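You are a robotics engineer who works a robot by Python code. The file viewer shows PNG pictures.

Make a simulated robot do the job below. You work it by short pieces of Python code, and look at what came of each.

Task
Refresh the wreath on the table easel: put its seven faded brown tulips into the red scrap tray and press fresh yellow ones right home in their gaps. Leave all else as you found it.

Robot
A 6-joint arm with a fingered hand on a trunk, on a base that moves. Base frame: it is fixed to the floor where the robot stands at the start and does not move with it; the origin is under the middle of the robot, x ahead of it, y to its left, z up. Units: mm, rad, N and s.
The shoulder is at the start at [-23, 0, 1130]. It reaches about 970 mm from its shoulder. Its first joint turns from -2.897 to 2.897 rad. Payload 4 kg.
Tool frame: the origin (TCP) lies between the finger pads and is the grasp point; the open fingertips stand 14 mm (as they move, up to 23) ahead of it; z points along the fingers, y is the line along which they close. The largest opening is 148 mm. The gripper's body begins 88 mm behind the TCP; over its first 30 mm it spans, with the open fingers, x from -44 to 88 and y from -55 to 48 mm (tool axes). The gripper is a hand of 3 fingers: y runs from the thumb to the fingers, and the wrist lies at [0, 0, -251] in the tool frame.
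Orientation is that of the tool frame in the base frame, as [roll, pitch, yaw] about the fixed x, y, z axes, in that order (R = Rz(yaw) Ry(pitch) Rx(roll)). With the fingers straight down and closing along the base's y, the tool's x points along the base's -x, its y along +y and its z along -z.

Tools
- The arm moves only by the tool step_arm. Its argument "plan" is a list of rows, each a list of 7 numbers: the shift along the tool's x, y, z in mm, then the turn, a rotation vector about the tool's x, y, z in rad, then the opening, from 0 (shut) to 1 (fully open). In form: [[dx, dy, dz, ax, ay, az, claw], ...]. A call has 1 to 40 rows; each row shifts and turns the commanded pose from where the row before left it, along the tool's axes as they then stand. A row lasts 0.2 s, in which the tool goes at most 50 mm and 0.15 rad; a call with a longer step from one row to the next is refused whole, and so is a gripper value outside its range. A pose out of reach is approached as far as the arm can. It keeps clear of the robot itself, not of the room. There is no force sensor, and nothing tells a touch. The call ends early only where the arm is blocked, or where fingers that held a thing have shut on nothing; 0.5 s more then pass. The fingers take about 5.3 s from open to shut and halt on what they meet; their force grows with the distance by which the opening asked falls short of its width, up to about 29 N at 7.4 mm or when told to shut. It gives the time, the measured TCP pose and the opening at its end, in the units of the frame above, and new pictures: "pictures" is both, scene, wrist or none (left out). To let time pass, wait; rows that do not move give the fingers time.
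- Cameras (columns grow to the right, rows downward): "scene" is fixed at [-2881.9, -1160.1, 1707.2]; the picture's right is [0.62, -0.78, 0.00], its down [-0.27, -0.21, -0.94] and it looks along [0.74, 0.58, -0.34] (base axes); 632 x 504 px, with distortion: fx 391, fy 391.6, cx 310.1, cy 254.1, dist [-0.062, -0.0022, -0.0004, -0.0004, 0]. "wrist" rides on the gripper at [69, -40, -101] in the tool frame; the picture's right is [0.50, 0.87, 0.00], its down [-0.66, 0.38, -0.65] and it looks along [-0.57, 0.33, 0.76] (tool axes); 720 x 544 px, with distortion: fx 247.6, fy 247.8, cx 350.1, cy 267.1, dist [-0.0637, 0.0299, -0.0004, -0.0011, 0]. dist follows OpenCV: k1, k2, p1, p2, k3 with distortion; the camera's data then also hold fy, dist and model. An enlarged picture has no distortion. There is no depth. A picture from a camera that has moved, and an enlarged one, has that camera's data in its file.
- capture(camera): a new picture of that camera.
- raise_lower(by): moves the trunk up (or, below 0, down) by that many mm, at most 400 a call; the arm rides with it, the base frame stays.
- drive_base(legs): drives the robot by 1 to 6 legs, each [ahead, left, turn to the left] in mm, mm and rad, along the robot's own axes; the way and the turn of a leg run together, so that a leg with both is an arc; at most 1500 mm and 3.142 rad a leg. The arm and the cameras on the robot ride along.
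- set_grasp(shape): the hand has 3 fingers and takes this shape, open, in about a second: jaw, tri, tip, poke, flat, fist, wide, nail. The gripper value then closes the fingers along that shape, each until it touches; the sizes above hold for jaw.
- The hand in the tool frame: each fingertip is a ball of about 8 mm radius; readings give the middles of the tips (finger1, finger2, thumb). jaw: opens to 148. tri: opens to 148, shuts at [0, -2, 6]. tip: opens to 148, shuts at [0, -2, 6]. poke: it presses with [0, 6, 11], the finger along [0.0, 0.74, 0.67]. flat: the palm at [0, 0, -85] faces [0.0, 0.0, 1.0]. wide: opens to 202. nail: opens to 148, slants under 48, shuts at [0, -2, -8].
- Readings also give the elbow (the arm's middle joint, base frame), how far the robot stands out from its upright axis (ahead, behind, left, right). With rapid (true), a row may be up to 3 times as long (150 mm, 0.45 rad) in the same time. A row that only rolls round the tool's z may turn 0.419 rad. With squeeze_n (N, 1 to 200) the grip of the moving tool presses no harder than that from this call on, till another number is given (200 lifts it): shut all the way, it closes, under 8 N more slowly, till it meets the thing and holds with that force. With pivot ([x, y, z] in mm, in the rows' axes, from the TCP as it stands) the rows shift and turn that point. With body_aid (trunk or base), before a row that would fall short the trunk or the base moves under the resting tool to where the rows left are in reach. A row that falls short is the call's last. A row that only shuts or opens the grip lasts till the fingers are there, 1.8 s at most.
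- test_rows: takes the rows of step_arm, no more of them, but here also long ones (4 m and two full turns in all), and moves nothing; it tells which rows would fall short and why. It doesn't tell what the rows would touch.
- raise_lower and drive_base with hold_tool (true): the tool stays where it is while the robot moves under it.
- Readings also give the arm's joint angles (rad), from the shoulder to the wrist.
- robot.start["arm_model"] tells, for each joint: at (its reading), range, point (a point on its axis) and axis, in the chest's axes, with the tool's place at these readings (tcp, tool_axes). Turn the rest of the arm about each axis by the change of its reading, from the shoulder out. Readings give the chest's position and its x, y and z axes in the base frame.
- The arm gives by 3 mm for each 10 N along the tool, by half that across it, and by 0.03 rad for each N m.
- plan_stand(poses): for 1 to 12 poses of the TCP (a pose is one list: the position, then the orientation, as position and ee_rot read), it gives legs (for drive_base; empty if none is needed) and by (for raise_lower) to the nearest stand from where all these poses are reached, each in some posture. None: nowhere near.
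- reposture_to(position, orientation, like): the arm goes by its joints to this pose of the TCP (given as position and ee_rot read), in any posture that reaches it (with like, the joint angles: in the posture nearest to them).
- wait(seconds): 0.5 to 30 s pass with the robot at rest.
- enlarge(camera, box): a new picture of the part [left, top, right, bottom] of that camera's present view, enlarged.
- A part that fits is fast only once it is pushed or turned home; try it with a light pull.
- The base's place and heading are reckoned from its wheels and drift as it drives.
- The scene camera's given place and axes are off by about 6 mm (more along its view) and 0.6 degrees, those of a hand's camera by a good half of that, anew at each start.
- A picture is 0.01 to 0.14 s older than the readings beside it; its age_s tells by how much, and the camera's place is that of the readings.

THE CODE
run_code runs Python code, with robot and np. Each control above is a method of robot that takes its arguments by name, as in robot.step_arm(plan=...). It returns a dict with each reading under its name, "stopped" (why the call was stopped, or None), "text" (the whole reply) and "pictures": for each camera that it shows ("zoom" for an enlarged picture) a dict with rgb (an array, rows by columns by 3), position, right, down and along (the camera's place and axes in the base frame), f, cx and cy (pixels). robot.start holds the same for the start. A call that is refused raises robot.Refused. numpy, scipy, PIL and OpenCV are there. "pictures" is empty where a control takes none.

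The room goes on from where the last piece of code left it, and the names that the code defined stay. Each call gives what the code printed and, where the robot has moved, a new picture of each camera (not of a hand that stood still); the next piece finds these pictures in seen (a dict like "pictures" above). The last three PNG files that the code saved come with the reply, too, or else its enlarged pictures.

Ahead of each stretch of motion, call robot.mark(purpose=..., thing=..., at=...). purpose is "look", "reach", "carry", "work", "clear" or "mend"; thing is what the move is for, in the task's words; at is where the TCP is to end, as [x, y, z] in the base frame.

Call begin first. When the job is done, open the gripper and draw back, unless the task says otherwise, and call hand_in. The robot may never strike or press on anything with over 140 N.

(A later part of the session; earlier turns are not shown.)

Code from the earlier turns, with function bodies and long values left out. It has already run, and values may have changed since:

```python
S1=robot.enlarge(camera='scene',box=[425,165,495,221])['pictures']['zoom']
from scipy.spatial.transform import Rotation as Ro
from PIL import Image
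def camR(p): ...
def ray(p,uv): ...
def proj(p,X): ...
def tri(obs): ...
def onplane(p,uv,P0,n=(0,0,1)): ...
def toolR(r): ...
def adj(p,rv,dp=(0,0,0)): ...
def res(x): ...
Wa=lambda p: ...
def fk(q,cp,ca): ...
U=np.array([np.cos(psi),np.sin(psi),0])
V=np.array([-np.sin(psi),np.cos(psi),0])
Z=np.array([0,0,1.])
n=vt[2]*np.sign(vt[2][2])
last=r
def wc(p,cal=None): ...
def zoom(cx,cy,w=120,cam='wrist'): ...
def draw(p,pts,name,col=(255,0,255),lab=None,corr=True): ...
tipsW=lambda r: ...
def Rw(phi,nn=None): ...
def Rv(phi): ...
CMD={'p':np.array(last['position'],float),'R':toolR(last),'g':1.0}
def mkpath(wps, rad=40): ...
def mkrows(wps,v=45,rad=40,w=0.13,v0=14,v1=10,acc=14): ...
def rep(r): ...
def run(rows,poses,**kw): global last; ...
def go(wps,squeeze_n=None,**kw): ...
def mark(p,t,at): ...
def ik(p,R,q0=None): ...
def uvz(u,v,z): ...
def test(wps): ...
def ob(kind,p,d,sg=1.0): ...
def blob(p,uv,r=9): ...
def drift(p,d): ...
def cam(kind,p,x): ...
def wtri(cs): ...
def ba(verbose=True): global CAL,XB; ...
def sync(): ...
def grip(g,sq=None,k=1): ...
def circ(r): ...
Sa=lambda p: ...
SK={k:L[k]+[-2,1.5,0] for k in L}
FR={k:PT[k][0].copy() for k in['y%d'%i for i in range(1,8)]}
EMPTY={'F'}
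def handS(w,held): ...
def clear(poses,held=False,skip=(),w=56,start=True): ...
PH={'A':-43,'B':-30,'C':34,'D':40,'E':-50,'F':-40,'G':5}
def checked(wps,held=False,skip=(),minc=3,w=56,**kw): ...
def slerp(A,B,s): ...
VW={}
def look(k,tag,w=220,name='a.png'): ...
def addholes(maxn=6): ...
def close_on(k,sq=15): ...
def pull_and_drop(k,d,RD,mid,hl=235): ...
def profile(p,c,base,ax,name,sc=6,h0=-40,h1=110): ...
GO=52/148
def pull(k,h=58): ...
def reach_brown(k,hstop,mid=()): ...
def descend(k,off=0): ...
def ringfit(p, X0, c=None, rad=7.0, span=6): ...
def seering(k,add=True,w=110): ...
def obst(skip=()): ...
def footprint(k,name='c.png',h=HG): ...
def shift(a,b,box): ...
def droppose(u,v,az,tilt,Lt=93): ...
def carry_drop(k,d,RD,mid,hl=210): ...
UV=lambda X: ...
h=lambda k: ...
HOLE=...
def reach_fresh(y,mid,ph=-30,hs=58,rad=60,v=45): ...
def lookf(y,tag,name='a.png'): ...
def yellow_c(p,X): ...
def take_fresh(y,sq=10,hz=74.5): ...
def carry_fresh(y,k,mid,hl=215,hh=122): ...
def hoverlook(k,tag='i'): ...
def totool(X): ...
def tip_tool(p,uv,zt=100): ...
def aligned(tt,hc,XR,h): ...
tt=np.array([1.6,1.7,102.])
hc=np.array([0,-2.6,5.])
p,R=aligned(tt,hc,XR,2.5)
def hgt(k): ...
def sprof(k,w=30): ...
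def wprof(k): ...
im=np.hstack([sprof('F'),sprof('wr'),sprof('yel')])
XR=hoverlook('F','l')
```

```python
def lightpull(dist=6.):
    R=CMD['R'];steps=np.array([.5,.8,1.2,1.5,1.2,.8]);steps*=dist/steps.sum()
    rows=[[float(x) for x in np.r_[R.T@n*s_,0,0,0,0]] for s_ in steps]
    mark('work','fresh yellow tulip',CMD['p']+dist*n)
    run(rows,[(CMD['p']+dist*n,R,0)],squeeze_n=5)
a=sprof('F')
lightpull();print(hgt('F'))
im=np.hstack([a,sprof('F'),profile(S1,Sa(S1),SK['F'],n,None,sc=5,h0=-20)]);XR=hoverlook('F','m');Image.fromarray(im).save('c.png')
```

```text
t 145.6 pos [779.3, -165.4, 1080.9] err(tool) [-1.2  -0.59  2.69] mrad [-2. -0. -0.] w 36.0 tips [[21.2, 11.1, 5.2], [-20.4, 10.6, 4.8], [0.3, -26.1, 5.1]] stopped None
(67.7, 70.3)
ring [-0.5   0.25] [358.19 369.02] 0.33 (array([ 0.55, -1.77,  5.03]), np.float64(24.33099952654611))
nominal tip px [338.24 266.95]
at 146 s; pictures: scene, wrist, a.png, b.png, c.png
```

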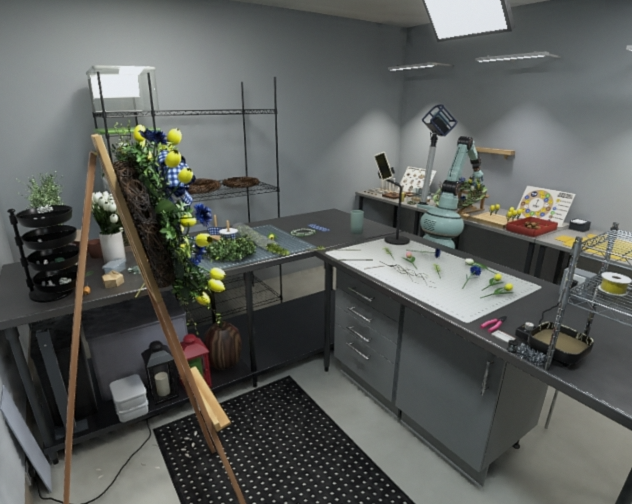

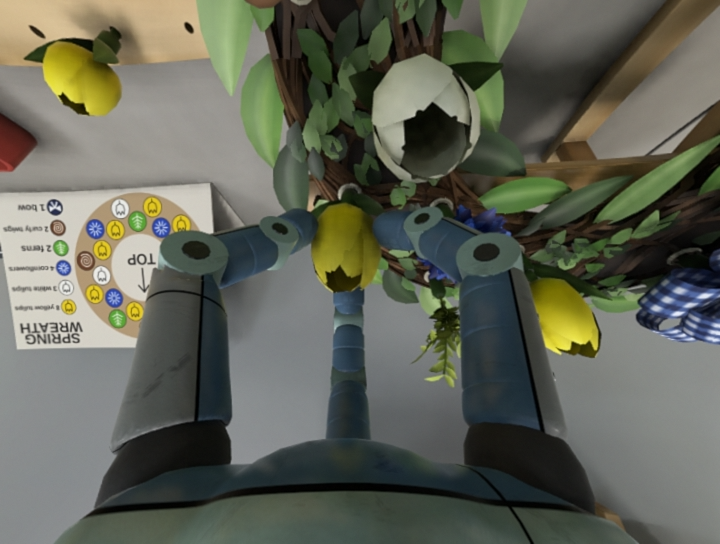

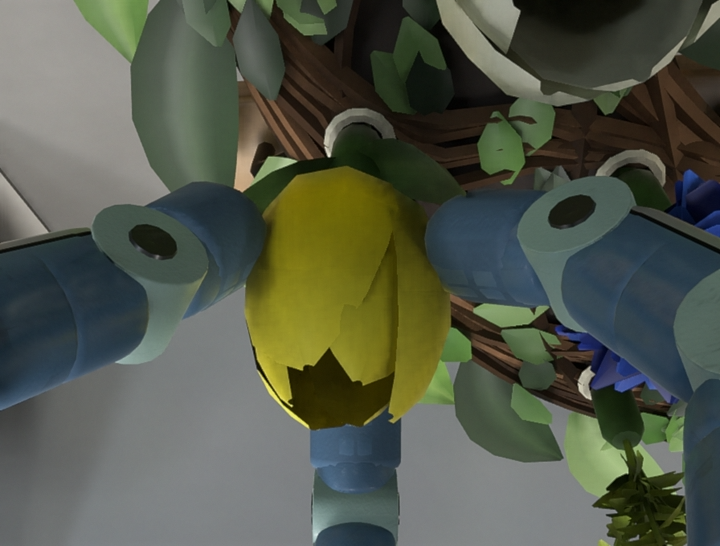

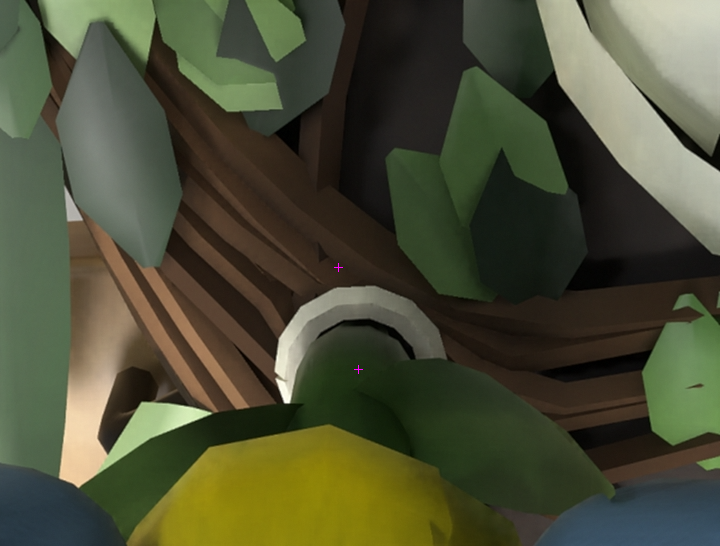

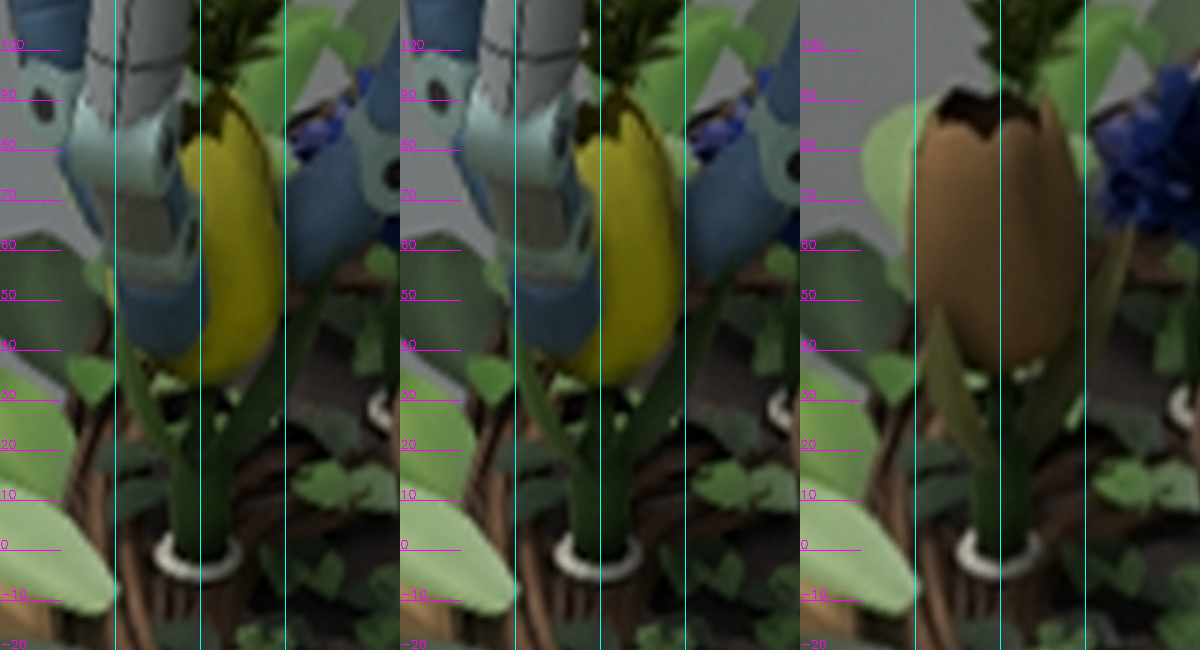

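```python
def release_and_fetch(k,y,mid,hl=150):
    mark('clear','fresh yellow tulip',SK[k]+hl*n)
    grip(GO);EMPTY.discard(k);sync()
    VW[k+'r']=zoom(350,225,160)
    p0=CMD['p'].copy()
    mids=[(p0+45*n,0),(SK[k]+hl*n,0.05)]+list(mid)
    reach_fresh(y,mids,rad=[0,45]+[100]*len(mid),v=[22,40]+[45]*len(mid))
    lookf(y,'h');draw(VW[k+'r'],[],'b.png')
E0=set(EMPTY);EMPTY-=set('ABCDEFG')
print(list(range(-70,51,10)))
for k in 'ABCDEG':
    print(k,[round(clear([(SK[k]+n*h,Rw(ph),0) for h in(90,75,65)],skip=[k],start=False,w=52)[0]) for ph in range(-70,51,10)])
EMPTY|=E0
release_and_fetch('F','y7',[],hl=135)
Image.fromarray(np.hstack([sprof('F'),sprof('wr'),sprof('yel')])).save('c.png');draw(VW['y7h'],[FR['y7'],HOLE['y7']],'a.png');draw(VW['Fr'],[],'b.png')
```

```text
[-70, -60, -50, -40, -30, -20, -10, 0, 10, 20, 30, 40, 50]
A [8, 3, -1, -1, 2, 5, 3, -1, -3, -1, 3, 9, 8]
B [-1, 5, 10, 8, 9, 9, 8, 4, -4, -11, -13, -9, -1]
C [-9, -3, 5, 11, 6, 3, 2, 3, 0, -7, -12, -13, -9]
D [8, 2, -2, -3, 0, 5, 4, 2, 3, 5, 9, 14, 8]
E [11, 15, 10, 1, -7, -12, -12, -6, 2, 6, 9, 8, 11]
G [1, -2, -2, 1, 6, 13, 19, 23, 28, 21, 14, 7, 1]
t 146.9 pos [779.7, -165.8, 1080.7] err(tool) [-1.65 -0.56  3.08] mrad [-0. -0.  0.] w 51.1 tips [[29.6, 16.5, 6.2], [-30.1, 17.5, 6.5], [0.0, -34.0, 5.4]] stopped None
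11 rows; every row is in reach ; clearance (5.8, 'F', 0)
t 149.6 pos [697.0, -361.8, 978.4] err(tool) [ 1.67 -0.12 -0.25] mrad [-2.  6.  2.] w 51.1 tips [[29.6, 16.5, 6.2], [-30.1, 17.5, 6.5], [0.0, -34.0, 5.4]] stopped None
[[357.54 307.92]
 [362.72 185.73]] 788.2
at 150 s; pictures: scene, wrist, c.png, a.png, b.png
```

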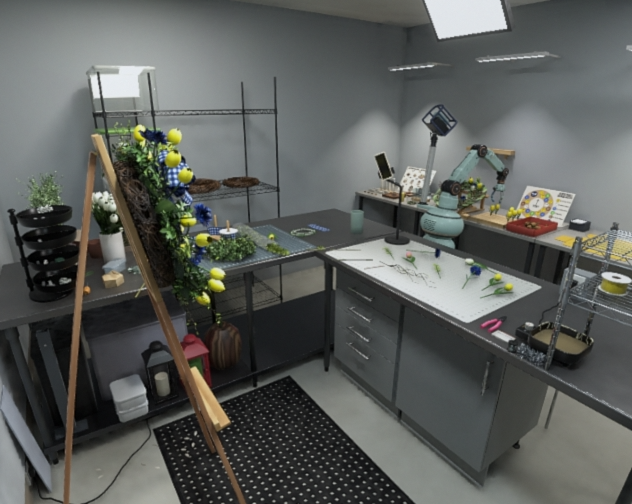

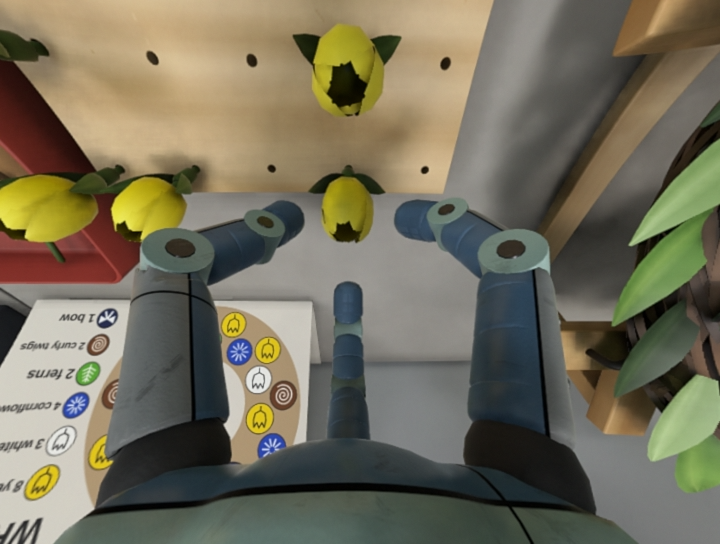

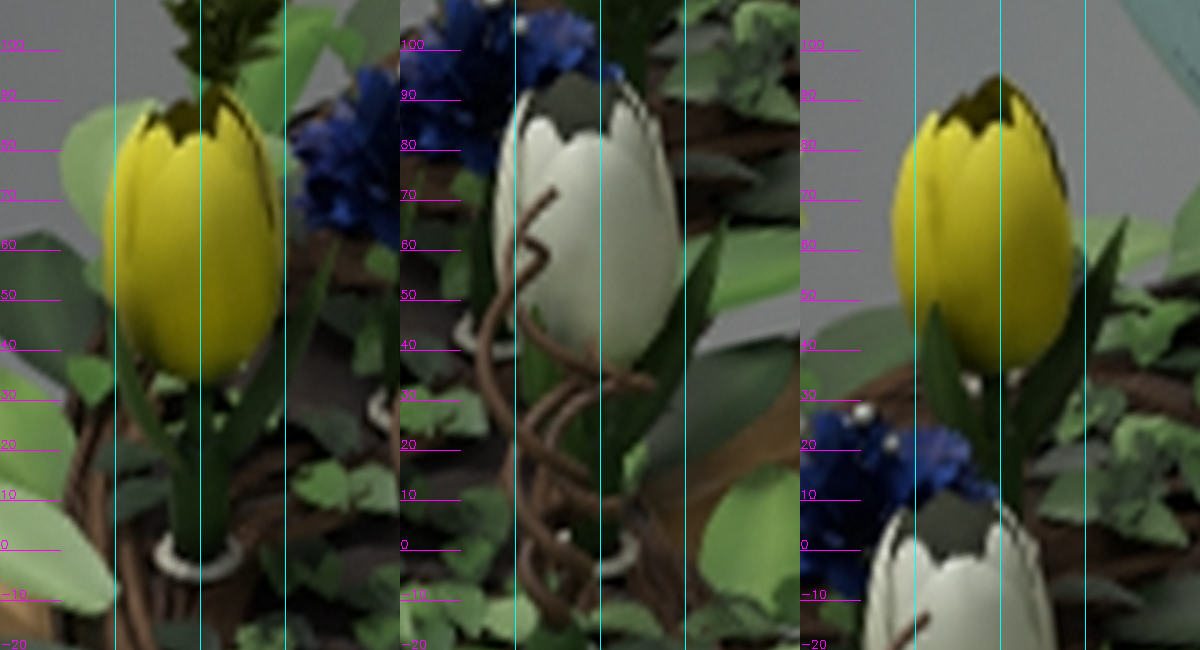

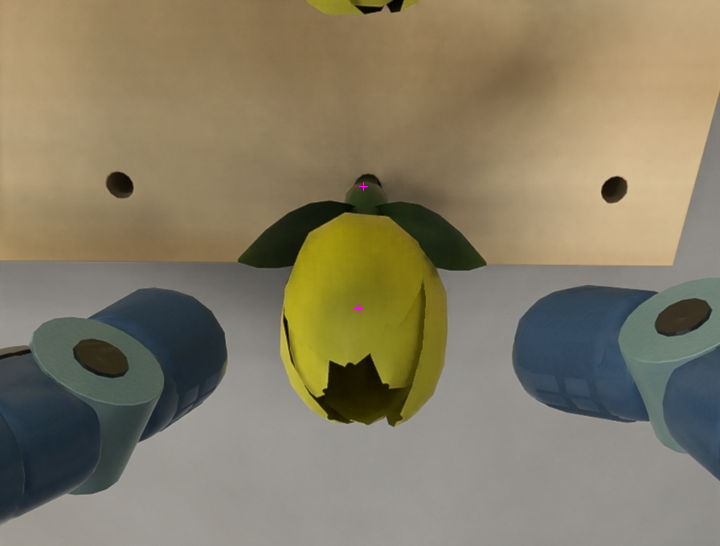

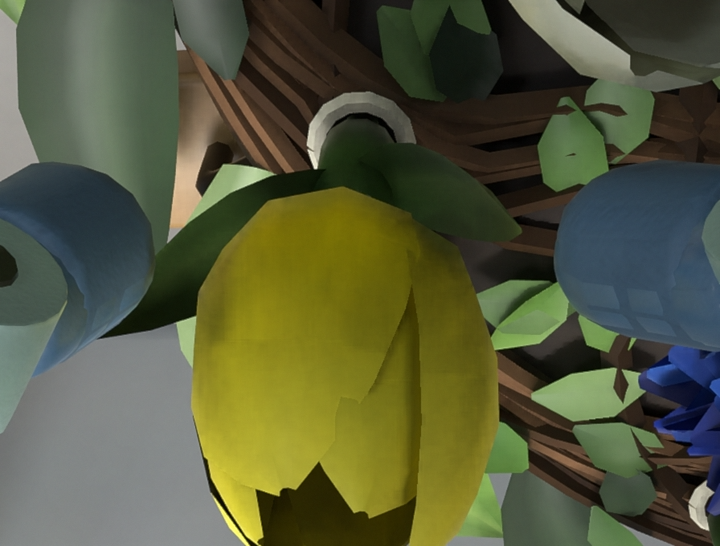

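```python
PH.update({'G':0,'E':-60,'D':40,'C':-40,'A':-72,'B':-25})
take_fresh('y7')
carry_fresh('y7','G',[(FR['y7']+Z*190+V*10,.15),(uvz(790,60,1265),.6)],hl=215)
XR=hoverlook('G')
```

```text
head [363.31 319.87] (np.int64(164), np.int64(208)) [ 4.99  0.23 68.5 ]
4 rows; every row is in reach ; clearance (38.3, 'y6', 3)
t 150.8 pos [697.0, -361.2, 929.7] err(tool) [ 1.76 -0.95 -1.08] mrad [-3. -6.  4.] w 51.1 tips [[29.6, 16.5, 6.2], [-30.1, 17.5, 6.5], [0.0, -34.0, 5.4]] stopped None
t 152.3 pos [696.7, -361.0, 929.8] err(tool) [ 2.11 -1.04 -1.18] mrad [-3. -4.  4.] w 35.3 tips [[21.1, 12.9, 5.2], [-20.0, 13.2, 5.4], [-0.3, -26.0, 6.2]] stopped None
(array([ 0.45, -1.07,  5.6 ]), np.float64(24.936671658176373), array([ 695.63, -361.4 ,  924.2 ]))
22 rows; every row is in reach ; clearance (23.6, 'f2', 15)
t 157.2 pos [904.9, -25.4, 1173.5] err(tool) [0.47 1.41 1.33] mrad [ 3. -2.  4.] w 36.9 tips [[20.5, 11.4, 4.4], [-20.0, 13.2, 5.4], [-0.8, -25.1, 5.2]] stopped None
ring [0.5 0.5] [342.71 202.48] 0.74 (array([-0.34, -0.91,  5.  ]), np.float64(24.19911731309521))
nominal tip px [356.39 271.27]
at 157 s; pictures: scene, wrist, a.png, b.png
```

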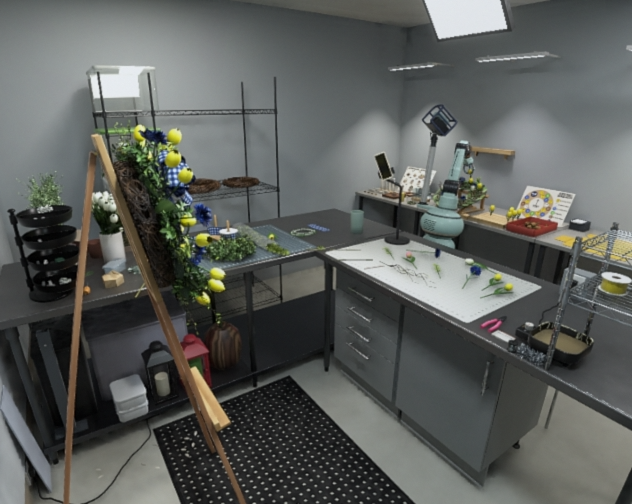

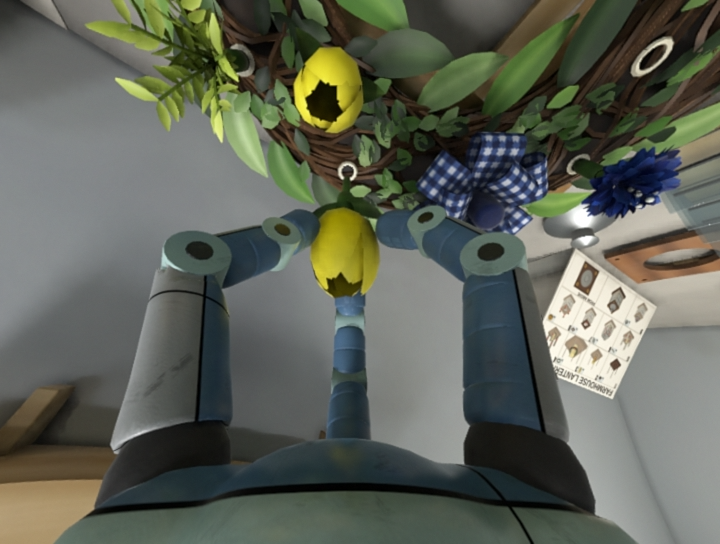

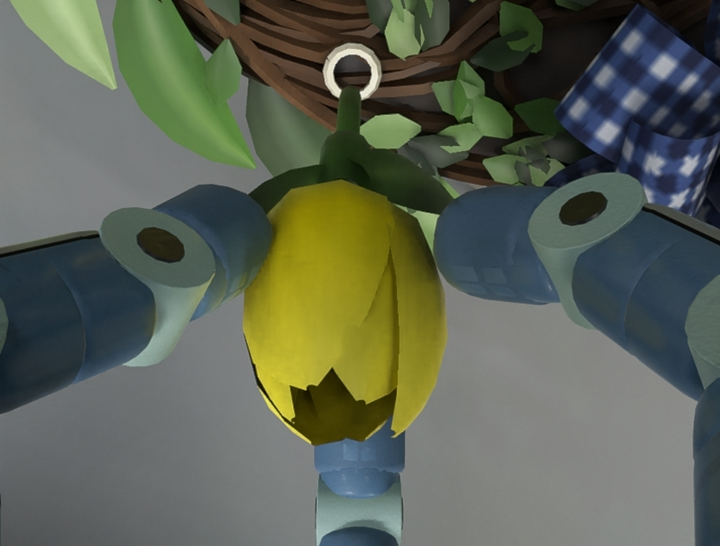

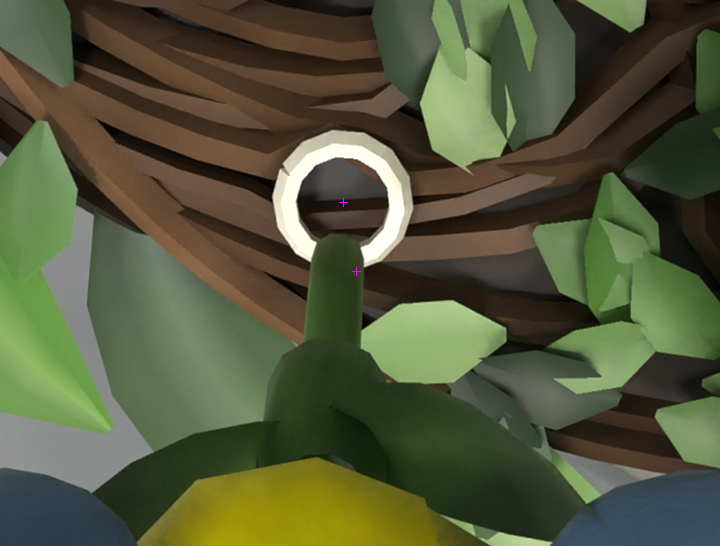

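```python
def headpx(p):
    X=np.array(last['position'])+toolR(last)@np.array([0,0,8.]);return yellow_c(p,X)[0]
def insert(k,uv,XR,zt=102):
    h0=headpx(VW[k+'i'])
    tt=tip_tool(VW[k+'i2'],uv,zt);hc=circ(last)[0];print('tip',tt,'head',hc,'ring',totool(XR),'headpx',h0)
    sync();p,R=aligned(tt,hc,XR,0)
    mark('work','fresh yellow tulip',p-38*n)
    go([(p+6*n,R,0),(p-19*n,R,0)],v=[9,7],rad=3,v0=6,v1=5);print(hgt(k))
    VW[k+'k']=zoom(350,240,240);h1=headpx(VW[k+'k']);print('headpx',h1)
    draw(VW[k+'k'],[],'c.png')
    a,b=hgt(k);assert np.linalg.norm(h1-h0)<14 and a-b<4
    go([(p-39*n,R,0)],v=3.5,v0=2.5,v1=2,acc=1,squeeze_n=20);print(hgt(k))
    hoverlook(k,'l');print('headpx',headpx(VW[k+'l']))
for t in 'iklm': print(t,yellow_c(VW['F'+t],np.array(VW['F'+t]['position'])+130*ray(VW['F'+t],(350,300))[1])[0])
insert('G',(337,255),XR,101)
```

```text
i [342.32 301.18]
k [340.75 308.07]
l [340.81 312.1 ]
m [343.53 301.59]
tip [ -0.16  -2.5  101.  ] head [-0.34 -0.91  5.  ] ring [ -0.72  -1.52 120.67] headpx [342.12 315.13]
t 158.8 pos [918.3, -30.7, 1141.1] err(tool) [ 0.72  0.17 -3.19] mrad [-2. -2. -2.] w 36.8 tips [[20.5, 11.4, 4.4], [-19.4, 12.4, 4.9], [-0.8, -25.1, 5.2]] stopped None
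(85.2, 82.0)
headpx [341.94 316.31]
t 160.6 pos [925.6, -34.2, 1125.9] err(tool) [-0.4  -0.91 -6.06] mrad [-0. -2. -2.] w 35.5 tips [[21.0, 13.2, 5.3], [-17.0, 15.2, 4.1], [-0.9, -22.9, 5.0]] stopped None
(68.1, 62.0)
ring [-0.25 -0.38] [345.83 373.63] 0.49 (array([1.28, 0.47, 4.8 ]), np.float64(23.47305624171635))
nominal tip px [343.5  265.95]
headpx [352.41 320.54]
at 161 s; pictures: scene, wrist, c.png, a.png, b.png
```

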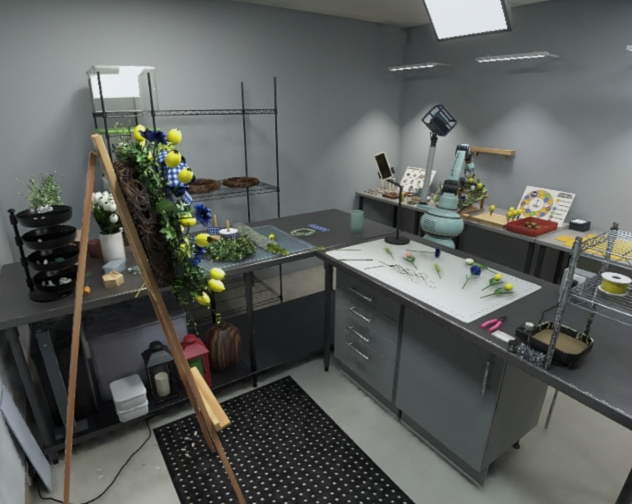

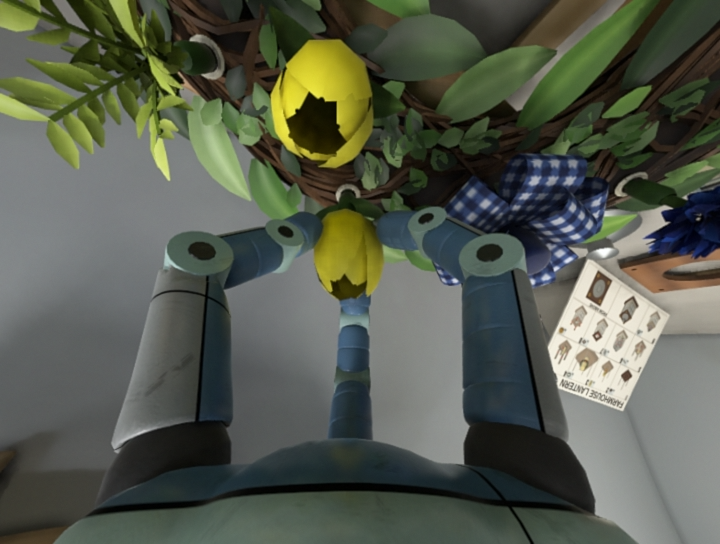

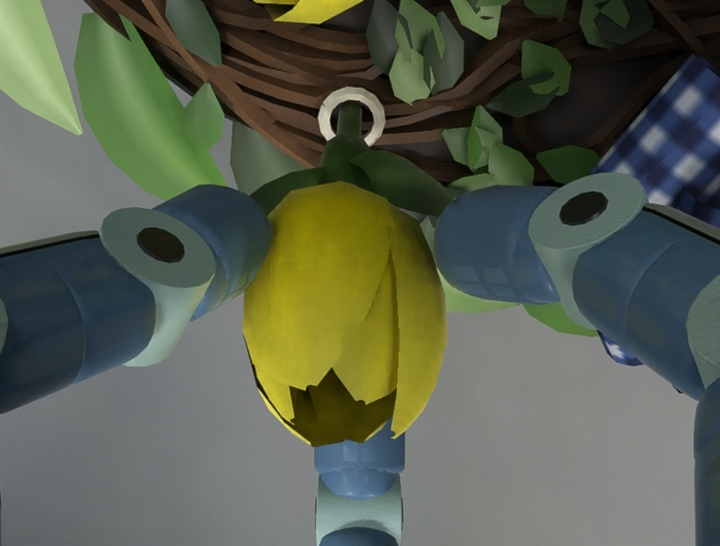

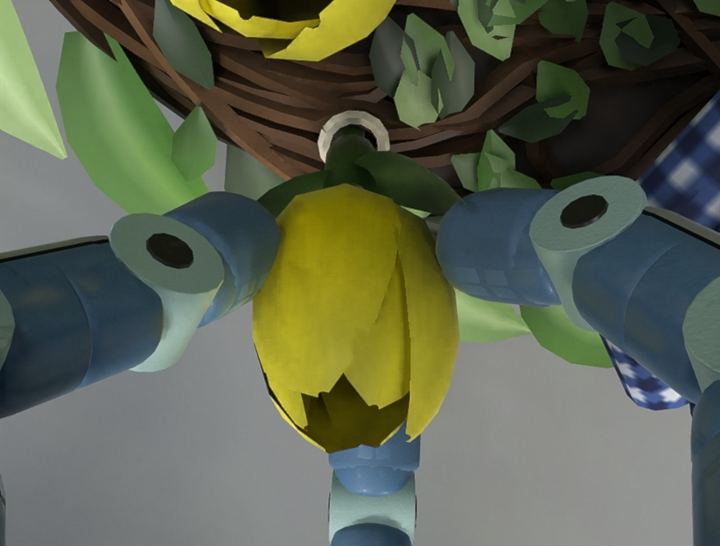

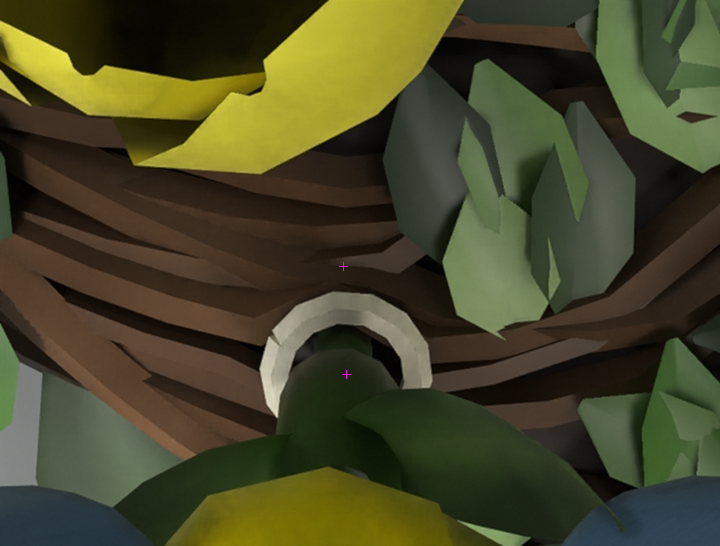

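```python
def press(k,d):
    mark('work','fresh yellow tulip',CMD['p']-d*n)
    go([(CMD['p']-d*n,CMD['R'],0)],v=2.5,v0=2,v1=1.5,acc=1,squeeze_n=20);print(hgt(k))
    hoverlook(k,'l');print('headpx',headpx(VW[k+'l']))
press('G',7)
```

```text
t 161.6 pos [925.7, -34.0, 1122.6] err(tool) [  0.87  -0.63 -10.03] mrad [ 1. -5. -0.] w 35.6 tips [[21.0, 13.2, 5.3], [-17.0, 15.2, 4.1], [-0.9, -22.9, 5.0]] stopped None
(65.0, 55.0)
ring [ 0.5  -1.12] [345.   391.61] 0.41 (array([1.28, 0.47, 4.8 ]), np.float64(23.47305624171635))
nominal tip px [350.79 270.46]
headpx [352.9  320.83]
at 162 s; pictures: scene, wrist, a.png, b.png
```

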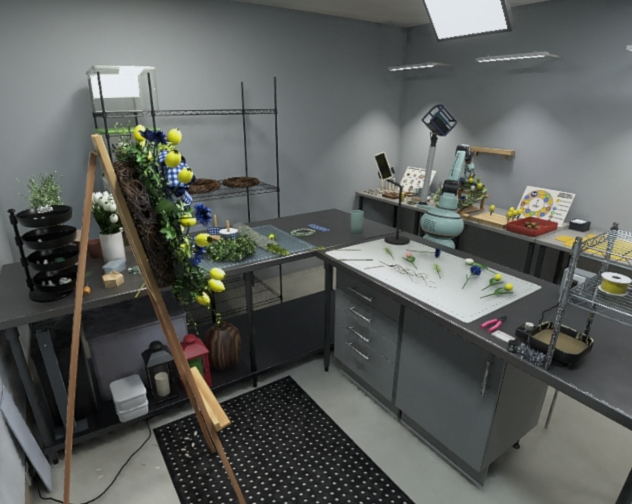

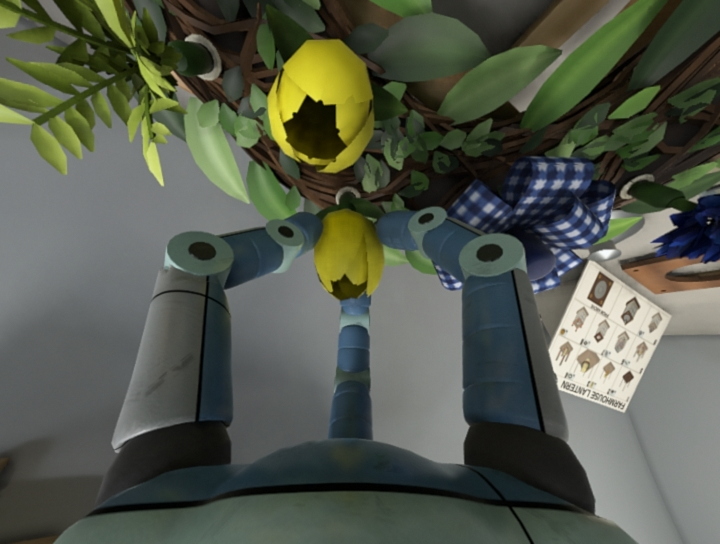

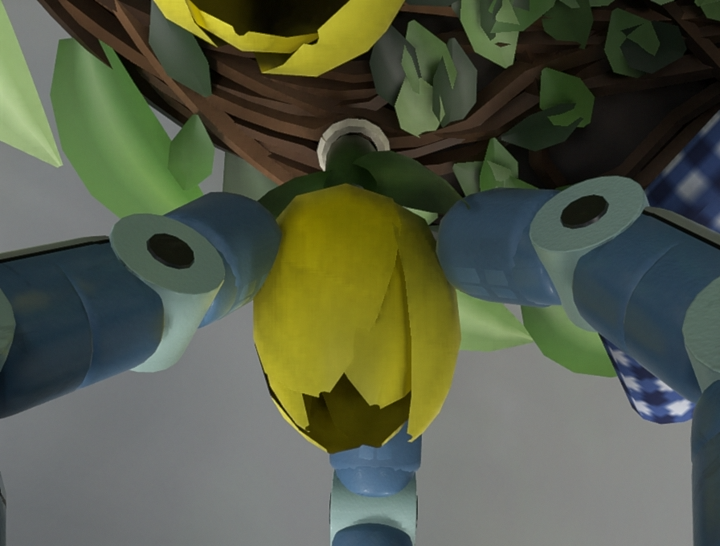

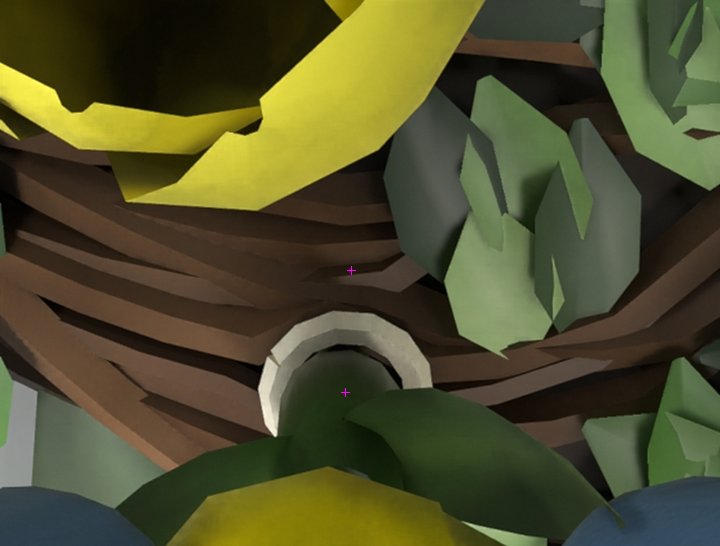

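```python
def check_pull(k):
    a,b=hgt(k);u=a-b-2
    mark('work','fresh yellow tulip',CMD['p']+(max(u,0)+6)*n)
    if u>1: go([(CMD['p']+u*n,CMD['R'],0)],v=4,v0=4,v1=3,acc=2);lightpull(6)
    else: lightpull(6+u)
    print('before',a,'after',hgt(k));hoverlook(k,'m');print('headpx',headpx(VW[k+'m']))
    Image.fromarray(np.hstack([VW[k+t+'2']['rgb'][230:480,230:480] for t in 'lm']+[VW['Fm2']['rgb'][230:480,230:480]])).resize((1500,500),Image.BICUBIC).save('b.png')
check_pull('G')
```

```text
t 162.3 pos [926.1, -33.8, 1122.6] err(tool) [ 0.64 -0.45 -1.9 ] mrad [ 1. -5. -2.] w 35.5 tips [[21.0, 13.2, 5.3], [-17.3, 14.5, 4.4], [-0.9, -22.9, 5.0]] stopped None
t 163.9 pos [925.5, -32.7, 1127.4] err(tool) [-0.48  0.4  -0.63] mrad [-1. -2. -2.] w 34.7 tips [[19.3, 11.6, 4.1], [-20.2, 12.8, 5.2], [1.0, -24.3, 6.3]] stopped None
before 65.0 after (69.7, 69.0)
ring [-0.75 -0.88] [338.84 372.88] 0.32 (array([-0.84, -0.75,  5.2 ]), np.float64(23.625845210590697))
nominal tip px [341.51 279.67]
headpx [349.91 304.47]
at 164 s; pictures: scene, wrist, a.png, b.png
```

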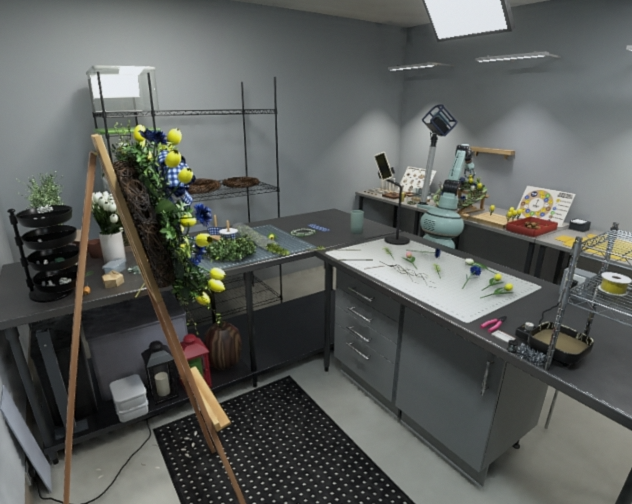

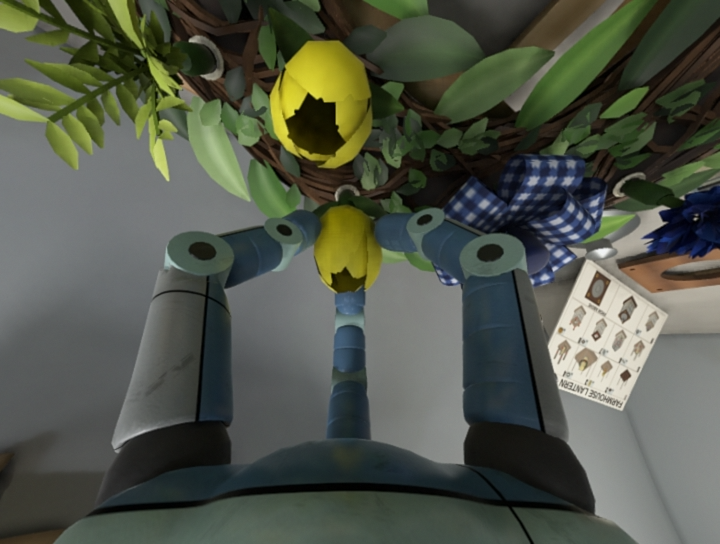

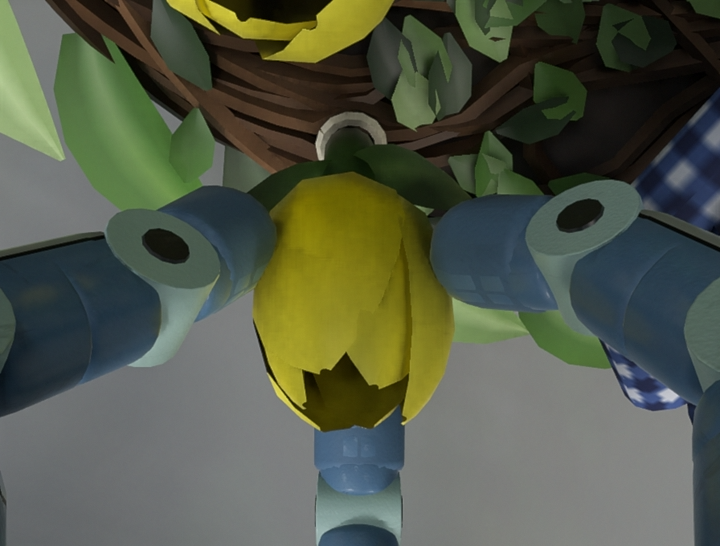

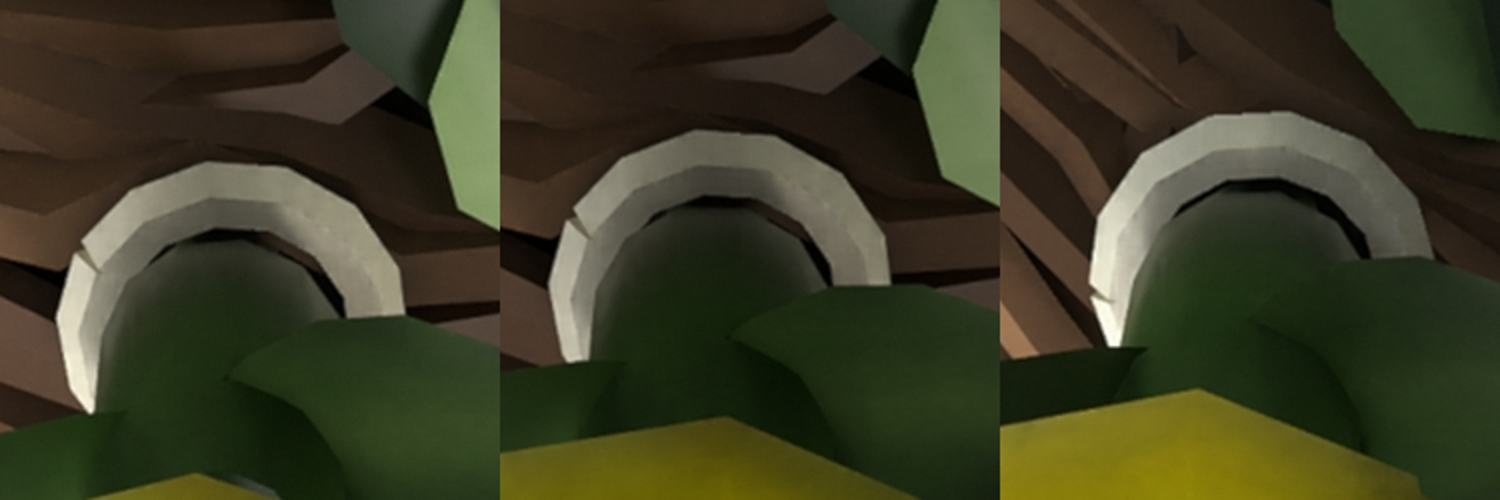

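```python
release_and_fetch('G','y6',[(uvz(740,-20,1180),.6)],hl=150)
```

```text
t 165.1 pos [923.8, -33.7, 1127.6] err(tool) [ 0.63 -1.06 -1.38] mrad [-1. -4. -2.] w 52.8 tips [[30.1, 17.3, 5.3], [-29.2, 16.6, 5.9], [0.1, -33.7, 6.2]] stopped None
17 rows; every row is in reach ; clearance (7.3, 'G', 0)
t 168.9 pos [627.5, -339.5, 979.3] err(tool) [-0.11  0.83 -0.86] mrad [ 4.  2. -7.] w 52.4 tips [[29.3, 16.1, 6.1], [-29.2, 16.6, 5.9], [0.1, -33.7, 6.2]] stopped None
[[359.54 309.22]
 [363.92 189.52]] 787.9
at 169 s; pictures: scene, wrist, a.png, b.png
```

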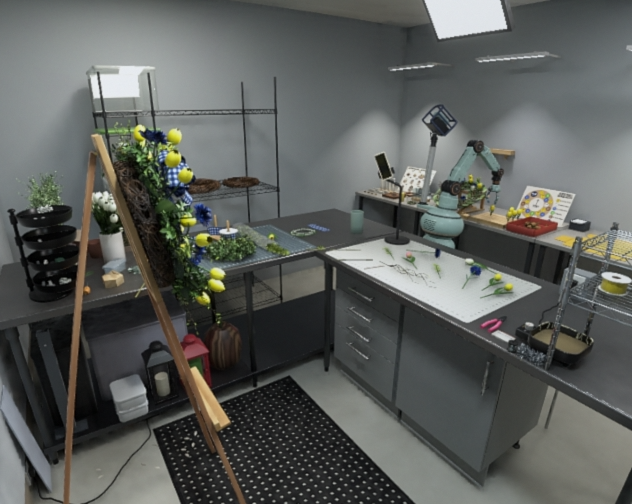

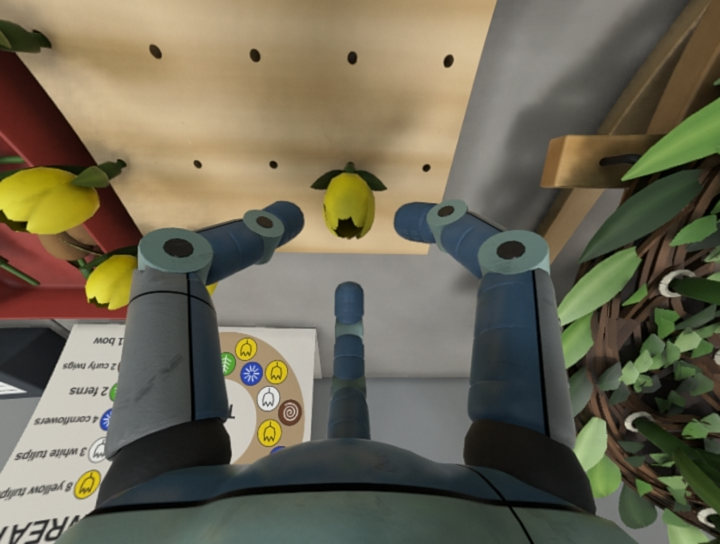

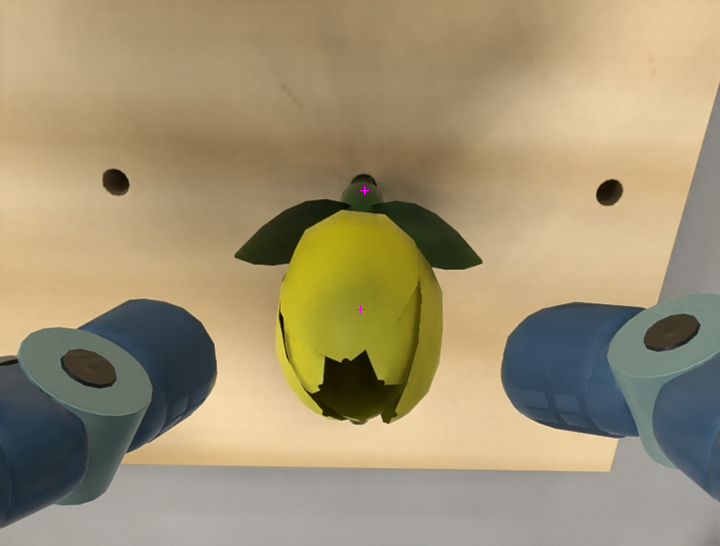

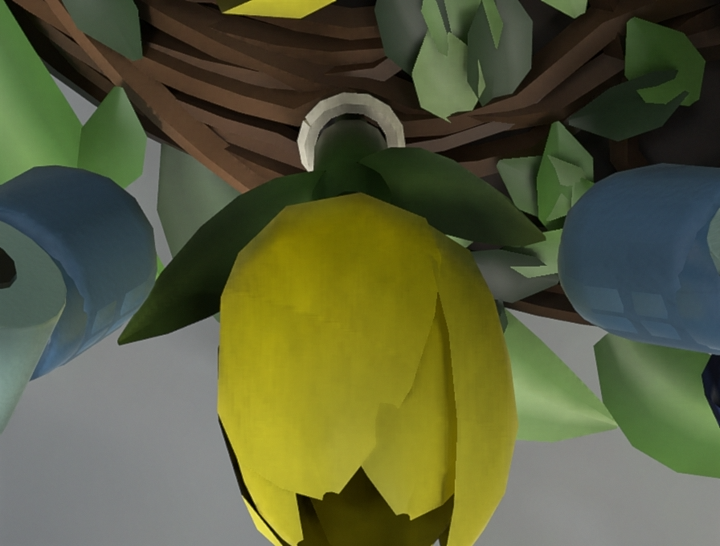

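```python
PH['E']=-57
take_fresh('y6')
carry_fresh('y6','E',[(FR['y6']+Z*170+V*10-U*20,.15),(uvz(640,50,1180),.6)],hl=205)
XR=hoverlook('E')
```

```text
head [358.76 317.84] (np.int64(166), np.int64(209)) [ 4.23 -1.16 68.5 ]
4 rows; every row is in reach ; clearance (110.0, 'y5', 3)
t 170.2 pos [626.8, -340.7, 929.0] err(tool) [-0.81 -0.14 -0.06] mrad [3. 2. 1.] w 52.4 tips [[29.3, 16.1, 6.1], [-29.2, 16.6, 5.9], [0.1, -33.7, 6.2]] stopped None
t 172.1 pos [626.7, -340.8, 928.8] err(tool) [-0.82 -0.28  0.14] mrad [3. 2. 1.] w 29.7 tips [[24.1, 14.1, 5.2], [-19.8, 11.1, 5.1], [0.4, -16.8, 5.7]] stopped None
(array([2.6 , 6.05, 5.33]), np.float64(22.958868848352857), array([ 629.39, -334.8 ,  923.46]))
24 rows; every row is in reach ; clearance (3.7, 't1', 11)
Traceback (most recent call last):
  File "code69", line 4, in <module>
    carry_fresh('y6','E',[(FR['y6']+Z*170+V*10-U*20,.15),(uvz(640,50,1180),.6)],hl=205)
    ~~~~~~~~~~~^^^^^^^^^^^^^^^^^^^^^^^^^^^^^^^^^^^^^^^^^^^^^^^^^^^^^^^^^^^^^^^^^^^^^^^^
  File "code57", line 10, in carry_fresh
    rows,poses=checked(wps,held=True,v=[14,35]+[42]*len(mid)+[28],rad=[6]+[70]*len(mid)+[40],v0=6,v1=6,acc=11,minc=4)
               ~~~~~~~^^^^^^^^^^^^^^^^^^^^^^^^^^^^^^^^^^^^^^^^^^^^^^^^^^^^^^^^^^^^^^^^^^^^^^^^^^^^^^^^^^^^^^^^^^^^^^^
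  File "code22", line 6, in checked
    assert t.startswith('every') and c[0]>=minc
           ^^^^^^^^^^^^^^^^^^^^^^^^^^^^^^^^^^^^
AssertionError
at 172 s; pictures: scene, wrist, a.png, b.png
```

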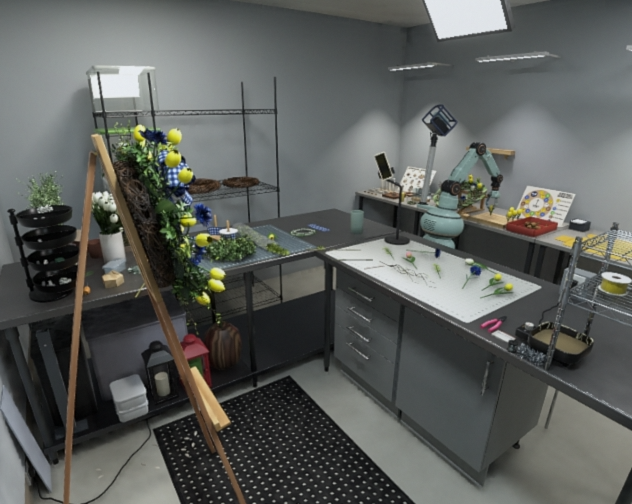

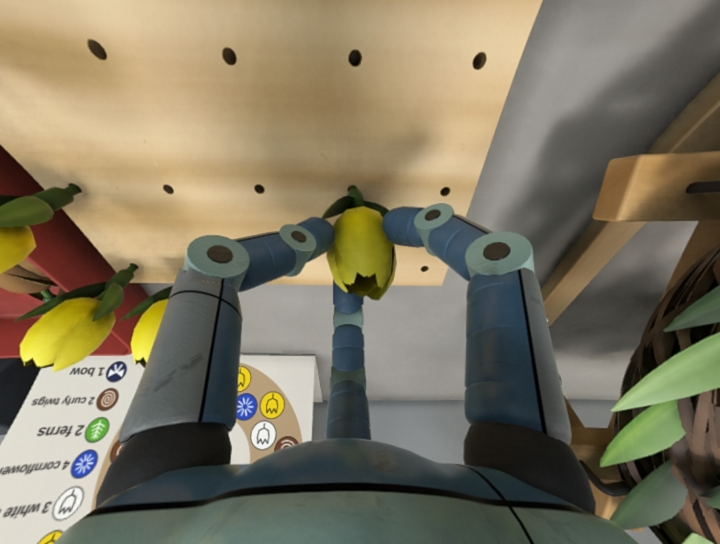

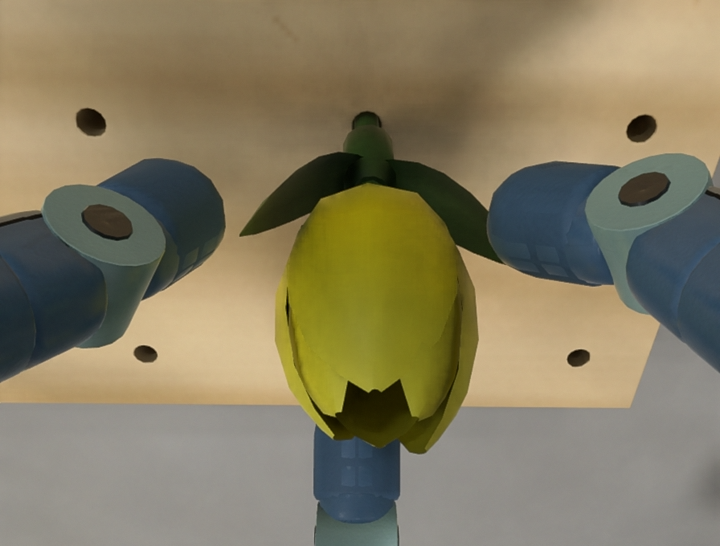

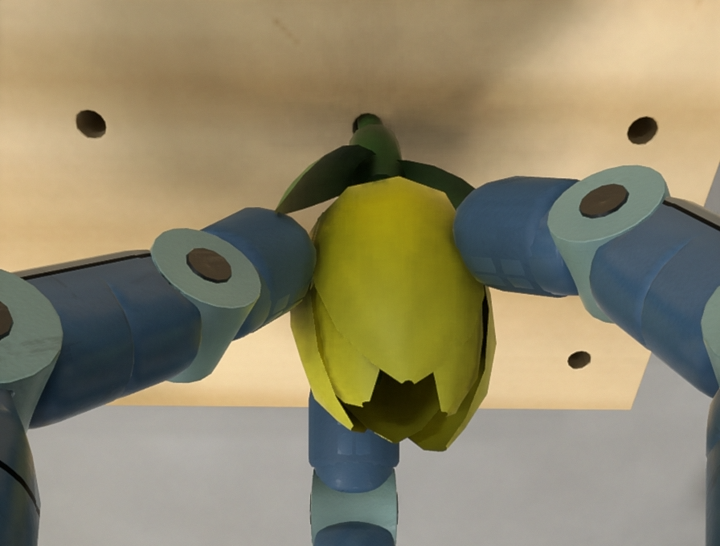

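```python
carry_fresh('y6','E',[(FR['y6']+Z*185+V*10-U*30,.15),(uvz(625,50,1190),.6)],hl=205)
XR=hoverlook('E')
```

```text
24 rows; every row is in reach ; clearance (19.5, 't1', 12)
t 177.3 pos [802.4, 152.7, 1107.3] err(tool) [-1.73  2.54 -0.26] mrad [ 3. -3.  4.] w 30.0 tips [[24.0, 12.1, 5.2], [-20.8, 10.5, 5.2], [0.0, -17.4, 4.8]] stopped None
ring [2.   1.38] [349.23 177.58] 0.78 (array([1.8 , 5.65, 5.07]), np.float64(23.117091256049832))
nominal tip px [365.69 255.89]
at 177 s; pictures: scene, wrist, a.png, b.png
```

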